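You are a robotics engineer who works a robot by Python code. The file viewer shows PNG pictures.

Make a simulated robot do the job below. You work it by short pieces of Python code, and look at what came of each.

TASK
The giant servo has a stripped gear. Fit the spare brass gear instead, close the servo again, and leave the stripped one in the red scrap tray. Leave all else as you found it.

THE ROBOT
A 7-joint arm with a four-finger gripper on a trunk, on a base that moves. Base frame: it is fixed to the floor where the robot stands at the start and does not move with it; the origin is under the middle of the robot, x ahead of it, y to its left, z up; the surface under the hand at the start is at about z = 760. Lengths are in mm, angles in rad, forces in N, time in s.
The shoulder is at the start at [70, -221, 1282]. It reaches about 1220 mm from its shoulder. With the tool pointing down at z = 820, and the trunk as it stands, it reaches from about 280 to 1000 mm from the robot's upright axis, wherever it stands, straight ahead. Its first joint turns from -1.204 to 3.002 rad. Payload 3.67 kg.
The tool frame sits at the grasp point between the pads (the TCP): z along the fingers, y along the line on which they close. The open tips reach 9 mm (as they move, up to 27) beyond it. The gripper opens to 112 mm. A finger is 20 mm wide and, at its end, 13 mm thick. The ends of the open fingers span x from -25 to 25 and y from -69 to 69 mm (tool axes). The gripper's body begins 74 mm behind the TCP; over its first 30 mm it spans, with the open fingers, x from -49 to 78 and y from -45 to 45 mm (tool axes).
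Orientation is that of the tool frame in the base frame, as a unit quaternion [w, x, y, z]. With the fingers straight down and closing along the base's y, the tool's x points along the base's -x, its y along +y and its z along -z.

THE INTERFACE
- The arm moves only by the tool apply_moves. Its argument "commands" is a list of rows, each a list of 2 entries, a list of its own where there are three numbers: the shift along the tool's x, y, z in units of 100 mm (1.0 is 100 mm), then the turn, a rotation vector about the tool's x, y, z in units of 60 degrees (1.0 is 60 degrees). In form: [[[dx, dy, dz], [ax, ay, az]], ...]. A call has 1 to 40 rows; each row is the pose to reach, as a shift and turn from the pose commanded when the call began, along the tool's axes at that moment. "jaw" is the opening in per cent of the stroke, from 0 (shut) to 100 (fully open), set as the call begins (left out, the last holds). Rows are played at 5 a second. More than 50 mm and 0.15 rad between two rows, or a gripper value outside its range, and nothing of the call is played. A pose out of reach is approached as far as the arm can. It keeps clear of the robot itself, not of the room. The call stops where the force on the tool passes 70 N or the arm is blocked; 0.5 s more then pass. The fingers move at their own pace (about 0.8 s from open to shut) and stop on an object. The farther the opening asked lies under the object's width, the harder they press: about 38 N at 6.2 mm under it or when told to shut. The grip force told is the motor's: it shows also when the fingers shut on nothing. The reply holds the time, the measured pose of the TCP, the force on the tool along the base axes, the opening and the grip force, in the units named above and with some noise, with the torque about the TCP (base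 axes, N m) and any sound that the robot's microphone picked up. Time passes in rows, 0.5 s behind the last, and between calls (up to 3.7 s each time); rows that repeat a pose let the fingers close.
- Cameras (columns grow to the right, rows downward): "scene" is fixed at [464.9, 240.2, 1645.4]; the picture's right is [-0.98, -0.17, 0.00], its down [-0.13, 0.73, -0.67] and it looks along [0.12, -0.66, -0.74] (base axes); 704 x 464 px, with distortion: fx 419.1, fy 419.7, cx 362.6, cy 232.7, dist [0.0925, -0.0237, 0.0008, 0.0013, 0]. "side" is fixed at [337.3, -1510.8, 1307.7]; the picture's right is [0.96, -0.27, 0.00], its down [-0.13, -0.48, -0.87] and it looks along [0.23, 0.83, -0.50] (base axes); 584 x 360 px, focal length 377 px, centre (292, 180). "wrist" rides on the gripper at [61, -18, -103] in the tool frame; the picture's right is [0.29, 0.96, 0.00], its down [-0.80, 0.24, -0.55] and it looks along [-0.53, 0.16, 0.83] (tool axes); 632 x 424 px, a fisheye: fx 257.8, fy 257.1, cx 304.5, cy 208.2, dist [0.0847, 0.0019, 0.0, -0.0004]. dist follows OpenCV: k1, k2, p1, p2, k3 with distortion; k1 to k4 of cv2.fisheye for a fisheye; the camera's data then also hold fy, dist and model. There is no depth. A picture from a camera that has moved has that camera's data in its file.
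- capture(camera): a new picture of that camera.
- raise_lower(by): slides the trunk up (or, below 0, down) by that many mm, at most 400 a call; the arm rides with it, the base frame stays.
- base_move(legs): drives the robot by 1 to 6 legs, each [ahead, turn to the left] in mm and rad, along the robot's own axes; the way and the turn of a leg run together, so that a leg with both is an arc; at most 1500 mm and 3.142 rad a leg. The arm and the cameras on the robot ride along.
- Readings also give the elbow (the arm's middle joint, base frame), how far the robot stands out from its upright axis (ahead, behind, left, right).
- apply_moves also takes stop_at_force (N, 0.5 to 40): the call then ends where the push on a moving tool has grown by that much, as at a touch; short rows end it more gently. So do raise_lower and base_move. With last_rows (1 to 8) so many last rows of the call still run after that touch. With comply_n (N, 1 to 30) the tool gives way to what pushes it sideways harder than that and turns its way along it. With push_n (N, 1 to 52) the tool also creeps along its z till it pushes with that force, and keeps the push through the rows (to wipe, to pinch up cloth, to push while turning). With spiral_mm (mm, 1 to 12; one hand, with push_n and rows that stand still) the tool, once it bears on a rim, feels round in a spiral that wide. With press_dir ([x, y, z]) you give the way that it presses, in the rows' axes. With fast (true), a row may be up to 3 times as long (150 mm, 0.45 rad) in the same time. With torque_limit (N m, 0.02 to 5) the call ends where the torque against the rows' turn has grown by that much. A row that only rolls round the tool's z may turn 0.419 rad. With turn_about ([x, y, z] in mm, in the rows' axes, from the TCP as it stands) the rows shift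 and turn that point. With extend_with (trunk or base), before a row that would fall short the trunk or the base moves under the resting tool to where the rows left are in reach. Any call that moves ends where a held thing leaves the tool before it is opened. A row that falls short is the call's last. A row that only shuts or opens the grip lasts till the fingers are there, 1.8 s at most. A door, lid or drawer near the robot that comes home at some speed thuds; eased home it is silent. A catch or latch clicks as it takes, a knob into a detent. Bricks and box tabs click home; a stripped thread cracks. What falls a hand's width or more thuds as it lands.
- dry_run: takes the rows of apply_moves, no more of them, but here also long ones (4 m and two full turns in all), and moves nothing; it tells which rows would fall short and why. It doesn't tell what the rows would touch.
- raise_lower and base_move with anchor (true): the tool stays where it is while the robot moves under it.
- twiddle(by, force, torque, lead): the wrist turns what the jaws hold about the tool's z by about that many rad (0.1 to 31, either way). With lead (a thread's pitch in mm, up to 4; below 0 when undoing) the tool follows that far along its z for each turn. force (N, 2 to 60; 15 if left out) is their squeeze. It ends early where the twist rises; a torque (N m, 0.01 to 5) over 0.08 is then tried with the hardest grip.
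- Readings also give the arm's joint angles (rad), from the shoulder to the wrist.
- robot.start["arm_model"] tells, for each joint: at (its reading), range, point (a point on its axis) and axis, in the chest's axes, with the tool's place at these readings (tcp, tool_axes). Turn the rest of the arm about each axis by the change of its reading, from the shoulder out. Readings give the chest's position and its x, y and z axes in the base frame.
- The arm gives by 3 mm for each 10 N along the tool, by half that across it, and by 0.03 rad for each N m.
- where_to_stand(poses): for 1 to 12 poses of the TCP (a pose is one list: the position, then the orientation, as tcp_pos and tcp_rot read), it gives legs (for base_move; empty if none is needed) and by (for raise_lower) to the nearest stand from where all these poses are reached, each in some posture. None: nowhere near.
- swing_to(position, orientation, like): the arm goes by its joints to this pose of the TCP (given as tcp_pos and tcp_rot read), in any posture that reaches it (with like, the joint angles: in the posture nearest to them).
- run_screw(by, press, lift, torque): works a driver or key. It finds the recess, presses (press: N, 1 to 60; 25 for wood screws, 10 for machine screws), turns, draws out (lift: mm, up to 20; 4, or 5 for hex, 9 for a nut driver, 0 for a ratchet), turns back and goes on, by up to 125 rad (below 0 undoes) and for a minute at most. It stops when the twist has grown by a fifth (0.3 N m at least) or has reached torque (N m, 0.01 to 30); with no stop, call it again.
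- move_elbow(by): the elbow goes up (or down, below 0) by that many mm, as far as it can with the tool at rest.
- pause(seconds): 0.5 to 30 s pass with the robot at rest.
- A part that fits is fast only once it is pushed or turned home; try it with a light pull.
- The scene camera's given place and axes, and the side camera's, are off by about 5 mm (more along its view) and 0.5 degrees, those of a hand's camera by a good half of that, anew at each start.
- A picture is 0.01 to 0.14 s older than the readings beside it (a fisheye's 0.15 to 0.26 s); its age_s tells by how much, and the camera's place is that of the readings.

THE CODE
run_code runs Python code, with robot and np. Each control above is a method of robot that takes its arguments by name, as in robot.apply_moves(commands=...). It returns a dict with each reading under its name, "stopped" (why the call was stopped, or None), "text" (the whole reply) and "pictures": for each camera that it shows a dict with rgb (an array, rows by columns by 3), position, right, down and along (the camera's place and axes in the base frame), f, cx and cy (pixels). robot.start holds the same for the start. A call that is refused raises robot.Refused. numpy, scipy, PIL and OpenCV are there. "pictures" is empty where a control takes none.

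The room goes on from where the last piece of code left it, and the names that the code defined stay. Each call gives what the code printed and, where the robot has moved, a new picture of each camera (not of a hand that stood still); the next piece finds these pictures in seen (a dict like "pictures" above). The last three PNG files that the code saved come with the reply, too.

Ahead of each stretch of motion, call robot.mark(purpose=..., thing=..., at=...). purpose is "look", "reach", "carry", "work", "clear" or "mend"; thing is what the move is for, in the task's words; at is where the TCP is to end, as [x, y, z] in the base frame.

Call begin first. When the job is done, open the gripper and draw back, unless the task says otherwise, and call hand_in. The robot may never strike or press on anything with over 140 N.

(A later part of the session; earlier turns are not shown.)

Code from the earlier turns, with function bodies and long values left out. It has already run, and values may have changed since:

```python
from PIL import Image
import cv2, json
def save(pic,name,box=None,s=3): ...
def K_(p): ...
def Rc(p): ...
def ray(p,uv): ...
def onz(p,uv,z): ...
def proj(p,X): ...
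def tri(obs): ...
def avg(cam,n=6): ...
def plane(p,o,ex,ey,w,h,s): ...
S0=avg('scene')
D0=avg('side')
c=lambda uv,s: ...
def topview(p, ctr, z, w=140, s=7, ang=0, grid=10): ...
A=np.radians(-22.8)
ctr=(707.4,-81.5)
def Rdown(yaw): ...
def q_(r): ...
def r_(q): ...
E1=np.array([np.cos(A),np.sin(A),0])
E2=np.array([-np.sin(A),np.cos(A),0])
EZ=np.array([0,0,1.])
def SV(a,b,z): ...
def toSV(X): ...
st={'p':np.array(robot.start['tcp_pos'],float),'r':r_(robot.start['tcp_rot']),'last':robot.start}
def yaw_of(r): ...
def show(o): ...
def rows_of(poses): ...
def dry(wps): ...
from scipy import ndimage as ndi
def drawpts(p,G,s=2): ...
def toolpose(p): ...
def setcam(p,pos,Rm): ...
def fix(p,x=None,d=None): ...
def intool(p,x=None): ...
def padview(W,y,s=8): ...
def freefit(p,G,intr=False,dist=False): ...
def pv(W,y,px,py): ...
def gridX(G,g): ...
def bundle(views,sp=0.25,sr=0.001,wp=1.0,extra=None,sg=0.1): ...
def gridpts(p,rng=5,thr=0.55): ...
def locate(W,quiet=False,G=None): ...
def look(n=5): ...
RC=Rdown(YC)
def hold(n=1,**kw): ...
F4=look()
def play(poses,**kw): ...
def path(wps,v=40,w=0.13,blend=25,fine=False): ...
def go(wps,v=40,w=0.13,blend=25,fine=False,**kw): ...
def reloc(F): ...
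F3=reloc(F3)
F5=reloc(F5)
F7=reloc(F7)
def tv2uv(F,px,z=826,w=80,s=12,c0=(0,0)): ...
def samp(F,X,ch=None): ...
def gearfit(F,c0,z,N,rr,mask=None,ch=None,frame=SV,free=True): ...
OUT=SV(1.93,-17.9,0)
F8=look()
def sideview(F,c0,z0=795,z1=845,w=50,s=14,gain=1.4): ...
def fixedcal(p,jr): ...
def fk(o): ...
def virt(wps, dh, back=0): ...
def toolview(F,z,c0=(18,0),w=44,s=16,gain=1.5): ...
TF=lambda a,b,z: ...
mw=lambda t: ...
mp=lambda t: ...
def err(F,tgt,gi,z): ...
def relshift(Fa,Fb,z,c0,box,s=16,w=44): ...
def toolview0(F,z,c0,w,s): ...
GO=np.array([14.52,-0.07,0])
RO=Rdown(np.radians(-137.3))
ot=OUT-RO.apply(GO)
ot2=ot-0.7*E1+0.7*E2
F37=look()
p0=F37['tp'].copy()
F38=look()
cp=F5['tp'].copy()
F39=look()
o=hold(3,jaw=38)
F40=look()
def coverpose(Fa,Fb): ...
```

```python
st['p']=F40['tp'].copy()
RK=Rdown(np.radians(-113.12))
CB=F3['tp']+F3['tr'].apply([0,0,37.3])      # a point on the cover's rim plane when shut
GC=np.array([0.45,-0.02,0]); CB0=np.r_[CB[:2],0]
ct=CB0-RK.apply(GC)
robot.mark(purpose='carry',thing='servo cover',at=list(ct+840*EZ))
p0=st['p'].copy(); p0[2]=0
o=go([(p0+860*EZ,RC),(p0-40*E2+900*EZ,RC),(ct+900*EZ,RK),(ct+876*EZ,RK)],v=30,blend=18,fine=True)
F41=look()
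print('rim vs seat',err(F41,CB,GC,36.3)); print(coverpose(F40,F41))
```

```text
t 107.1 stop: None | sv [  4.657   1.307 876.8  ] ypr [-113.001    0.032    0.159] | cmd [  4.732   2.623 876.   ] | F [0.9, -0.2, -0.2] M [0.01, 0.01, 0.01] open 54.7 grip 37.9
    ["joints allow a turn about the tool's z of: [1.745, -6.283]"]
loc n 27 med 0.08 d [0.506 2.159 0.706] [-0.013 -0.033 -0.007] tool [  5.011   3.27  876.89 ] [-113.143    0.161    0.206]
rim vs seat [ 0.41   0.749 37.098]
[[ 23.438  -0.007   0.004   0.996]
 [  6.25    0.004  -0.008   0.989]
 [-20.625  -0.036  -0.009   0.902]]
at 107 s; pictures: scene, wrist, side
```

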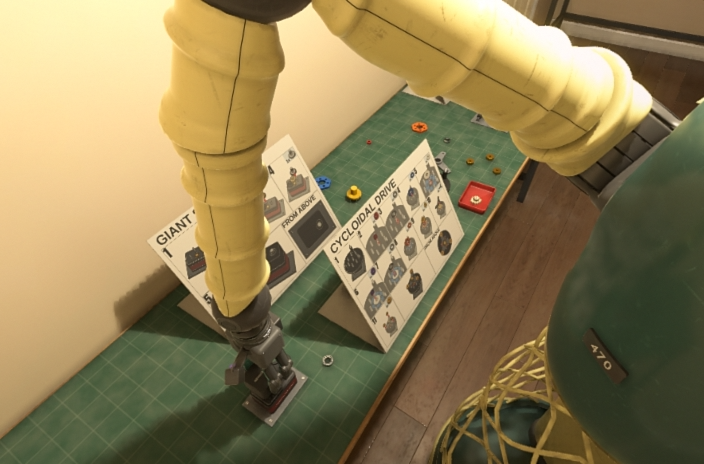

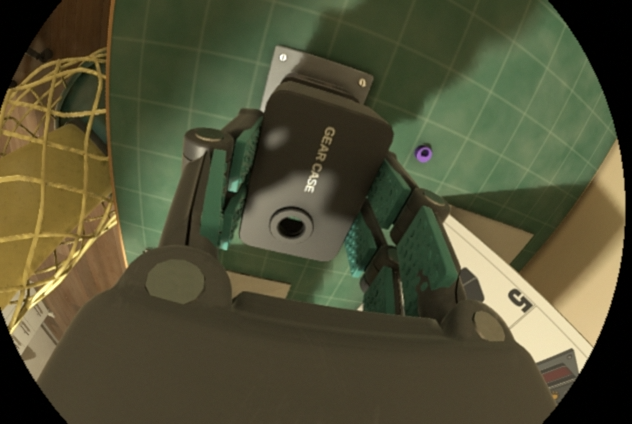

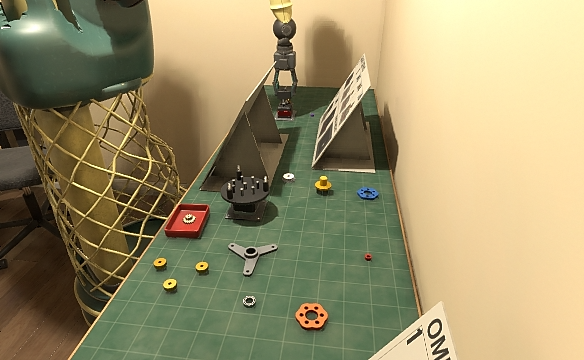

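```python
ct2=ct-0.41*E1-0.7*E2
robot.mark(purpose='work',thing='servo cover',at=list(ct+840*EZ))
o=play([(ct2+z*EZ,RK) for z in (873.5,870,866,862,858.5,855.5,853,850.8,848.8,847,845.8,845.3)],stop_at_force=5)
F42=look()
print('rim vs seat',err(F42,CB,GC,36.3))
save(F42,'a.png',(200,30,440,290),4)
```

```text
t 109.8 stop: None | sv [  3.9     0.012 845.   ] ypr [-113.001    0.032    0.159] | cmd [  4.322   1.923 845.3  ] | F [-0.6, 0.3, -0.2] M [0.01, 0.02, -0.01] open 54.7 grip 37.6
    ["joints allow a turn about the tool's z of: [1.745, -6.283]"]
loc n 25 med 0.11 d [0.896 1.291 1.217] [ 0.032 -0.023 -0.027] tool [  4.775   2.239 846.251] [-113.128    0.167    0.226]
rim vs seat [ 0.187 -0.278  6.46 ]
at 110 s; pictures: scene, wrist, side, a.png
```

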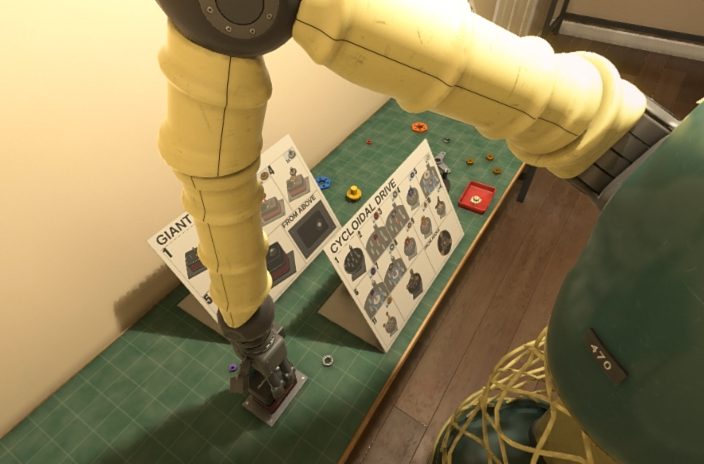

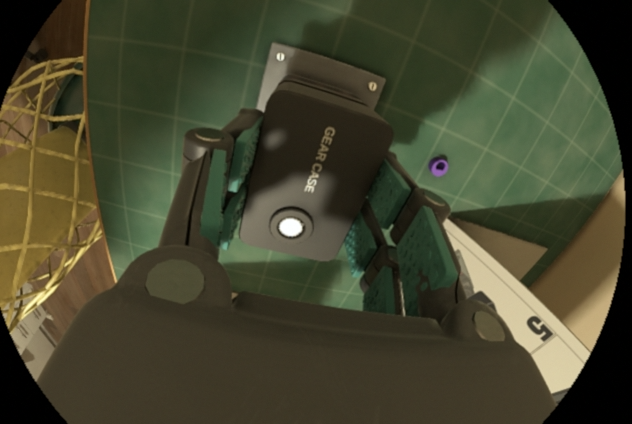

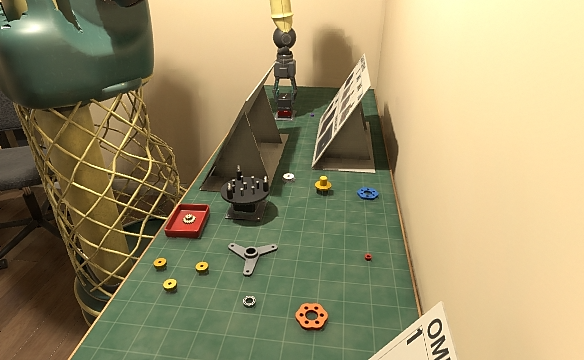

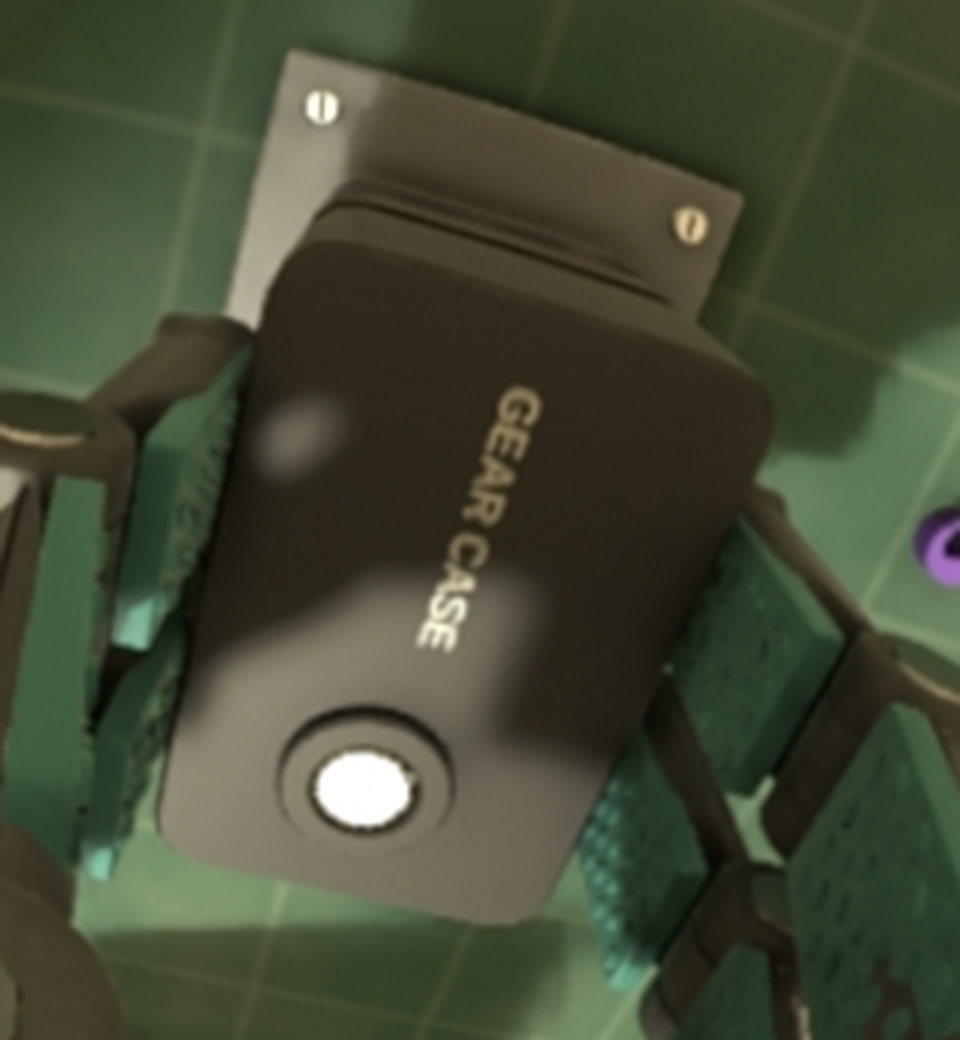

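```python
ct3=ct2-0.2*E1+0.3*E2
o=play([(ct3+z*EZ,RK) for z in np.arange(844.3,831,-1.2)],stop_at_force=24)
F43=look()
print('rim vs seat',err(F43,CB,GC,36.3)); print(coverpose(F40,F43))
Image.fromarray(np.hstack([topview(F3,ctr,835,110,7,A),topview(F43,ctr,835,110,7,A)])).save('a.png')
```

```text
t 113.1 stop: stopped in row 12: the force on the tool changed by as much as was asked; the commanded pose now lies on the row's line, as far along as the tool got | sv [  4.099   0.313 840.2  ] ypr [-113.097    0.096    0.063] | cmd [  4.122   2.223 840.22 ] | F [-1.5, -1.3, 3.2] M [0.0, 0.09, 0.0] open 54.7 grip 37.6
    ["joints allow a turn about the tool's z of: [1.745, -6.283]", 'heard: snap', "stopped in row 12: the force on the tool changed by as much as was asked; the commanded pose now lies on the row's line, as far along as the tool got"]
loc n 25 med 0.09 d [2.088 0.903 0.514] [-0.003 -0.061 -0.038] tool [  4.546   2.572 839.815] [-113.146    0.133    0.12 ]
rim vs seat [-0.109  0.033  0.023]
[[ 23.438  -0.021   0.007   0.996]
 [  6.25   -0.011  -0.012   0.988]
 [-20.625   0.107  -0.036   0.706]]
at 113 s; pictures: scene, wrist, side, a.png
```

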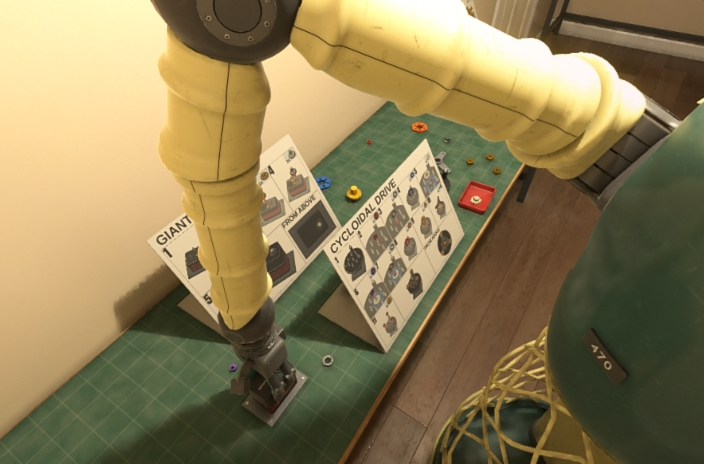

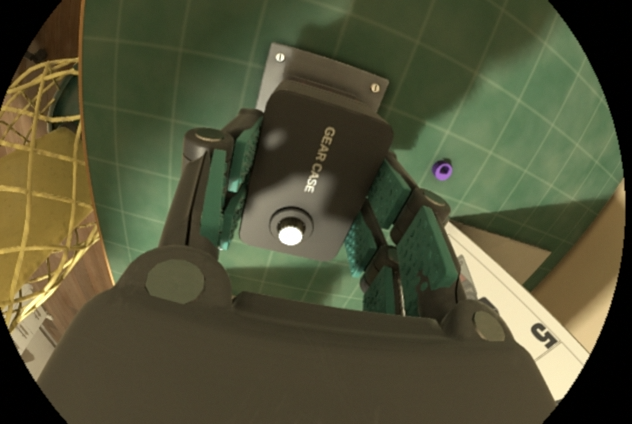

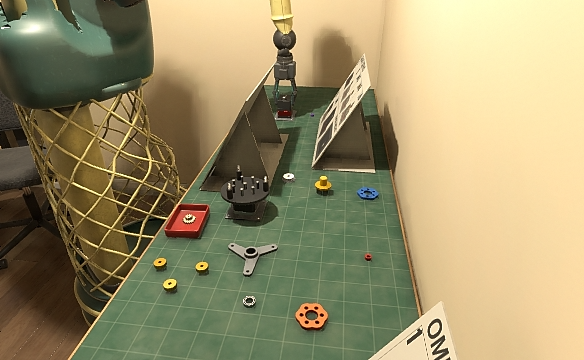

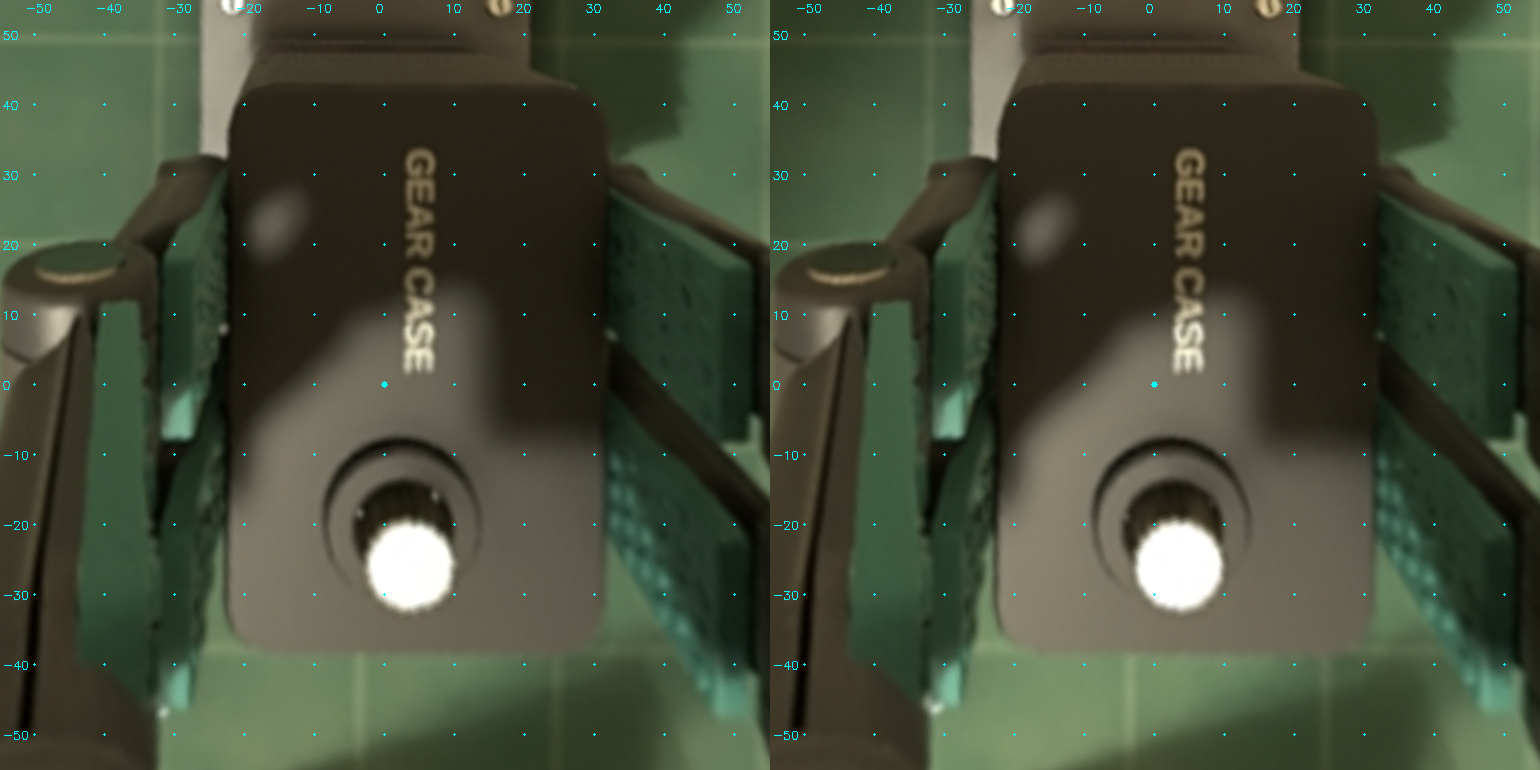

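```python
p0=st['p'].copy()
o=play([(p0+h*EZ,RK) for h in (1.0,1.8,1.8,1.8)])
F44=look()
print('rim vs seat',err(F44,CB,GC,36.3)); print(coverpose(F43,F44))
```

```text
t 114.0 stop: None | sv [  4.099   0.313 840.2  ] ypr [-113.001    0.096    0.063] | cmd [  4.122   2.223 842.02 ] | F [-1.1, -2.9, -1.9] M [0.0, 0.08, 0.0] open 54.7 grip 37.4
    ['mean force: [-0.31, -2.89, -2.2]', "joints allow a turn about the tool's z of: [1.745, -6.283]"]
loc n 25 med 0.11 d [2.082 0.965 0.487] [ 0.005 -0.054 -0.046] tool [  4.546   2.587 839.816] [-113.147    0.115    0.122]
rim vs seat [-0.108  0.037  0.024]
[[ 23.438  -0.009   0.005   0.999]
 [  6.25   -0.011   0.006   0.999]
 [-20.625  -0.013   0.008   0.989]]
at 114 s; pictures: scene, wrist, side
```

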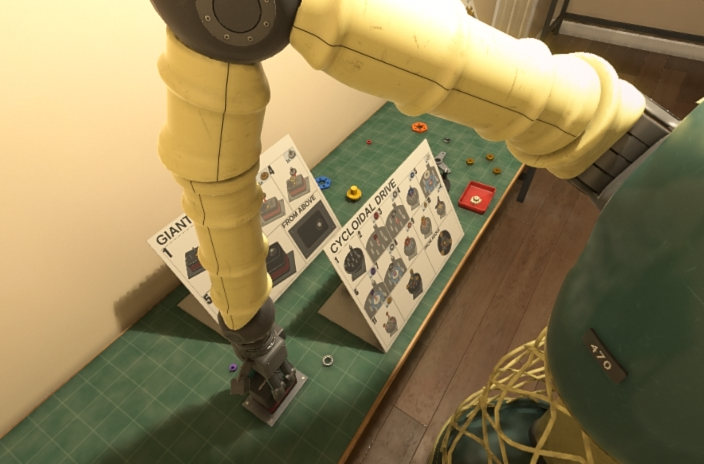

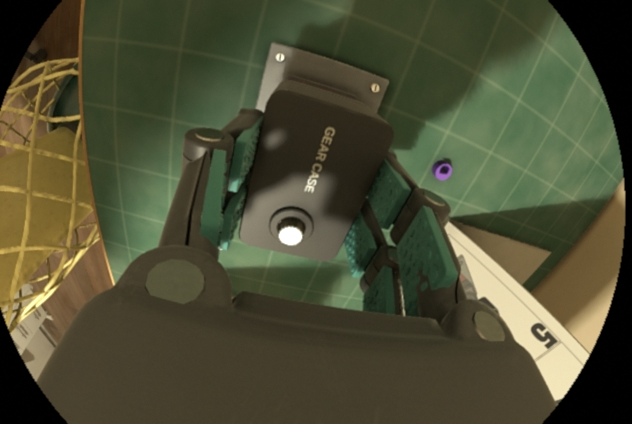

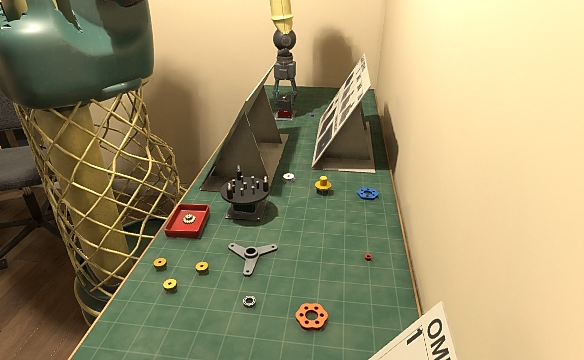

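```python
p0=st['p']-0.7*EZ
robot.mark(purpose='clear',thing='servo cover',at=list(p0+150*EZ))
o=play([(p0+h*EZ,RK) for h in (0,0,6,25,58,95,128,146,150)],jaw=100)
F45=look()
S9=avg('scene');D9=avg('side')
Image.fromarray(np.hstack([S0['rgb'],S9['rgb']])).save('a.png')
save(np.hstack([D0['rgb'],D9['rgb']]),'b.png',s=1.5)
save(np.hstack([S0['rgb'][340:440,220:345],S9['rgb'][340:440,220:345]]),'c.png',s=6)
```

```text
t 116.7 stop: None | sv [  3.285   2.249 990.1  ] ypr [-113.001    0.159   -0.032] | cmd [  4.122   2.223 991.32 ] | F [-0.2, 0.2, -0.3] M [0.02, 0.0, -0.01] open 111.9 grip 0.2
    ["joints allow a turn about the tool's z of: [0.873, -6.283]"]
loc n 40 med 0.12 d [1.626 2.118 0.117] [ 0.049 -0.035 -0.168] tool [  4.423   3.18  990.11 ] [-113.143    0.183    0.092]
at 117 s; pictures: scene, wrist, side, a.png, b.png, c.png
```

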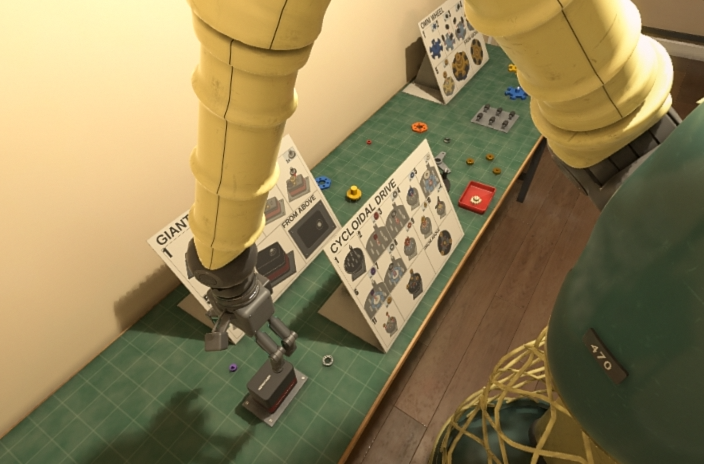

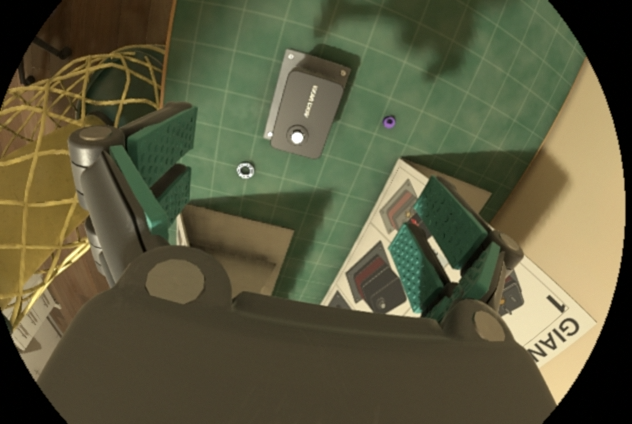

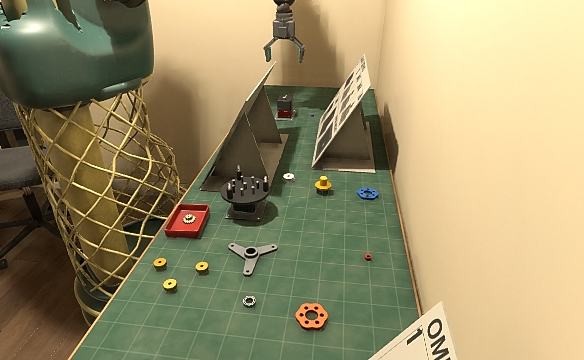

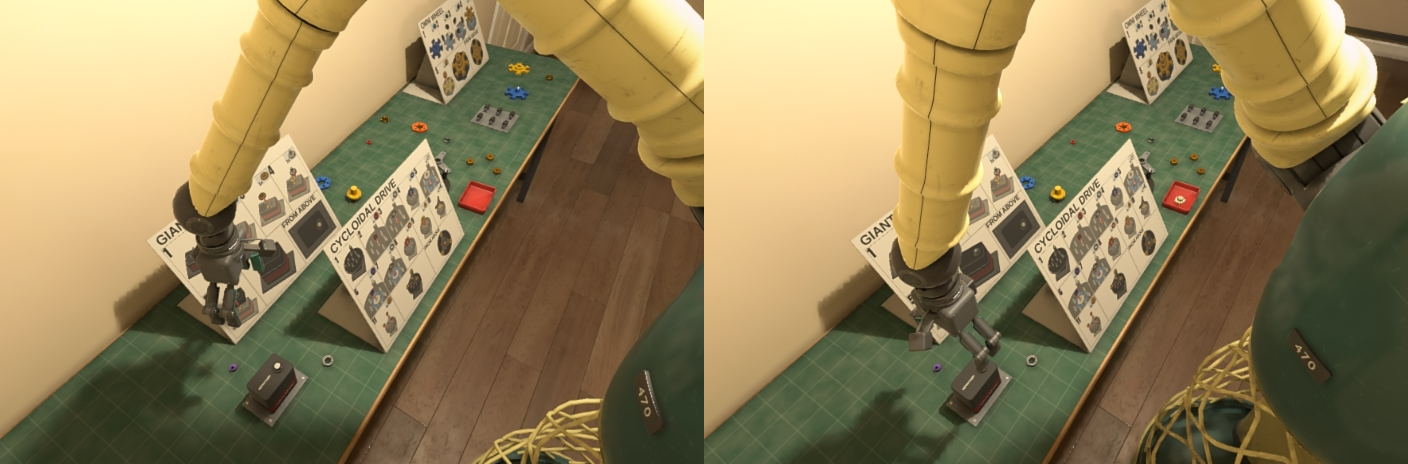

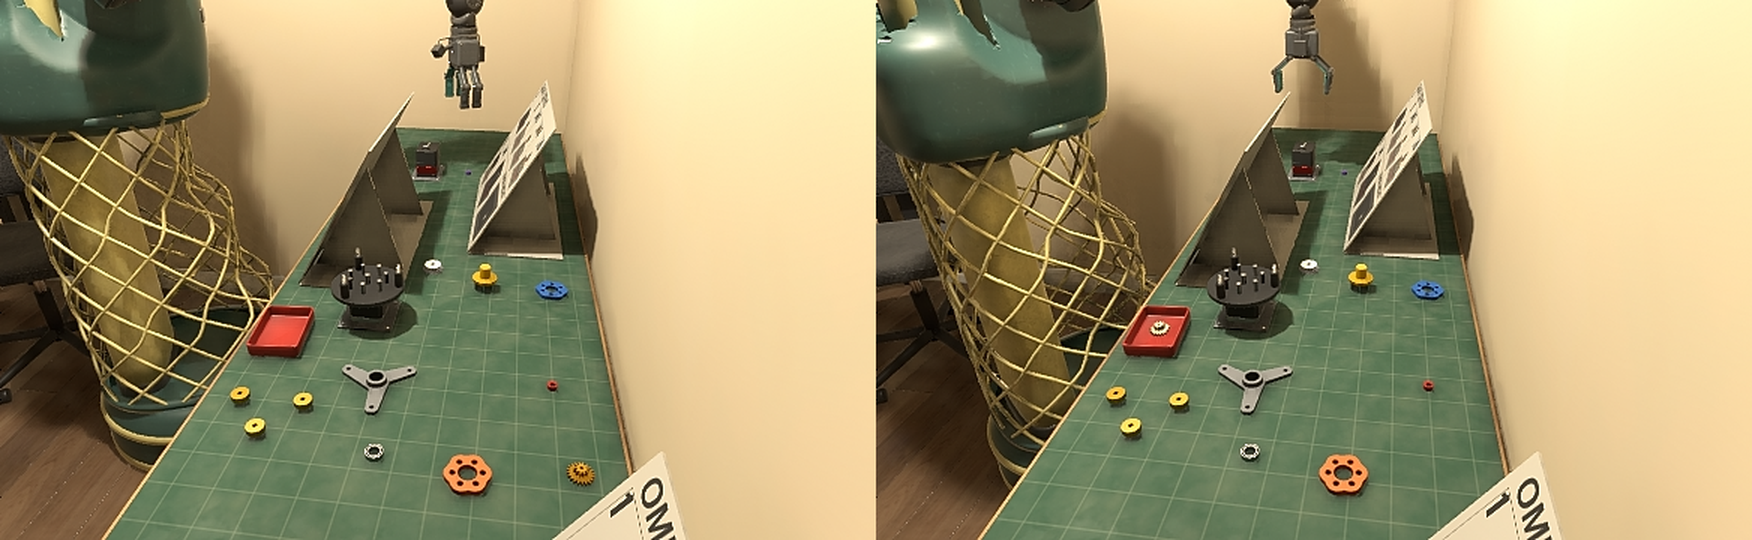

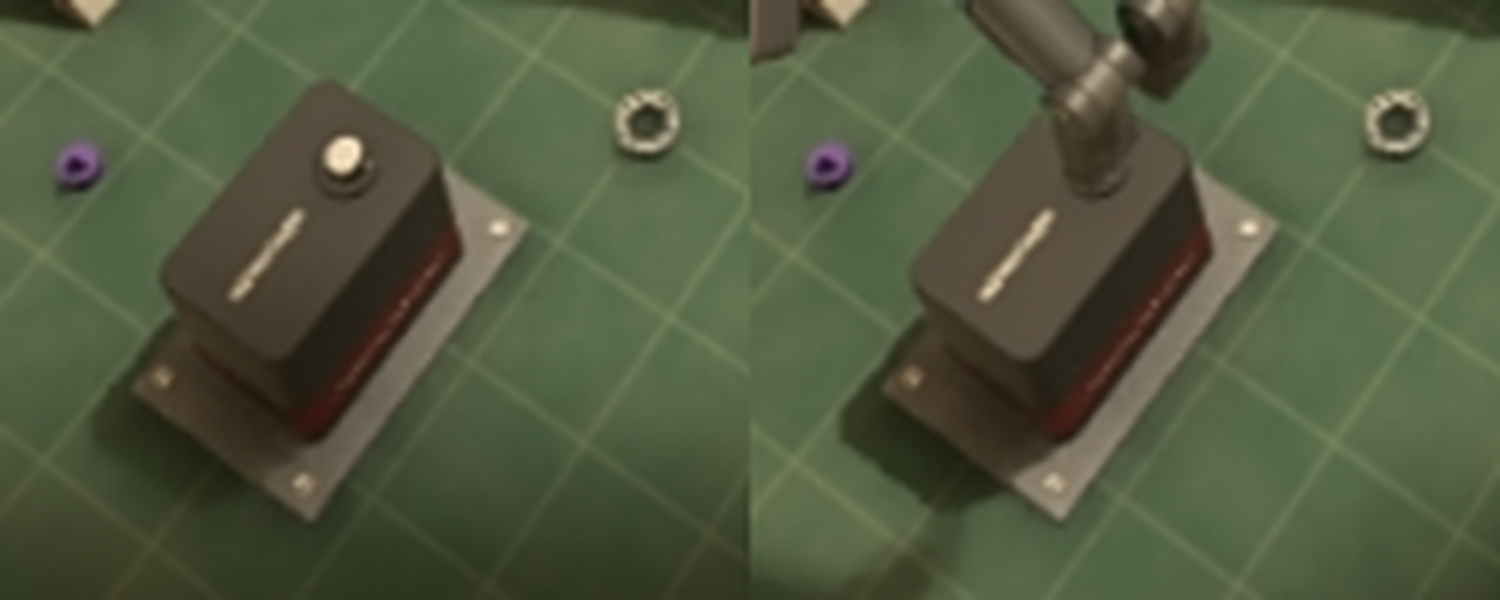

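Request:
hand_in()

```text
Handed in.
```

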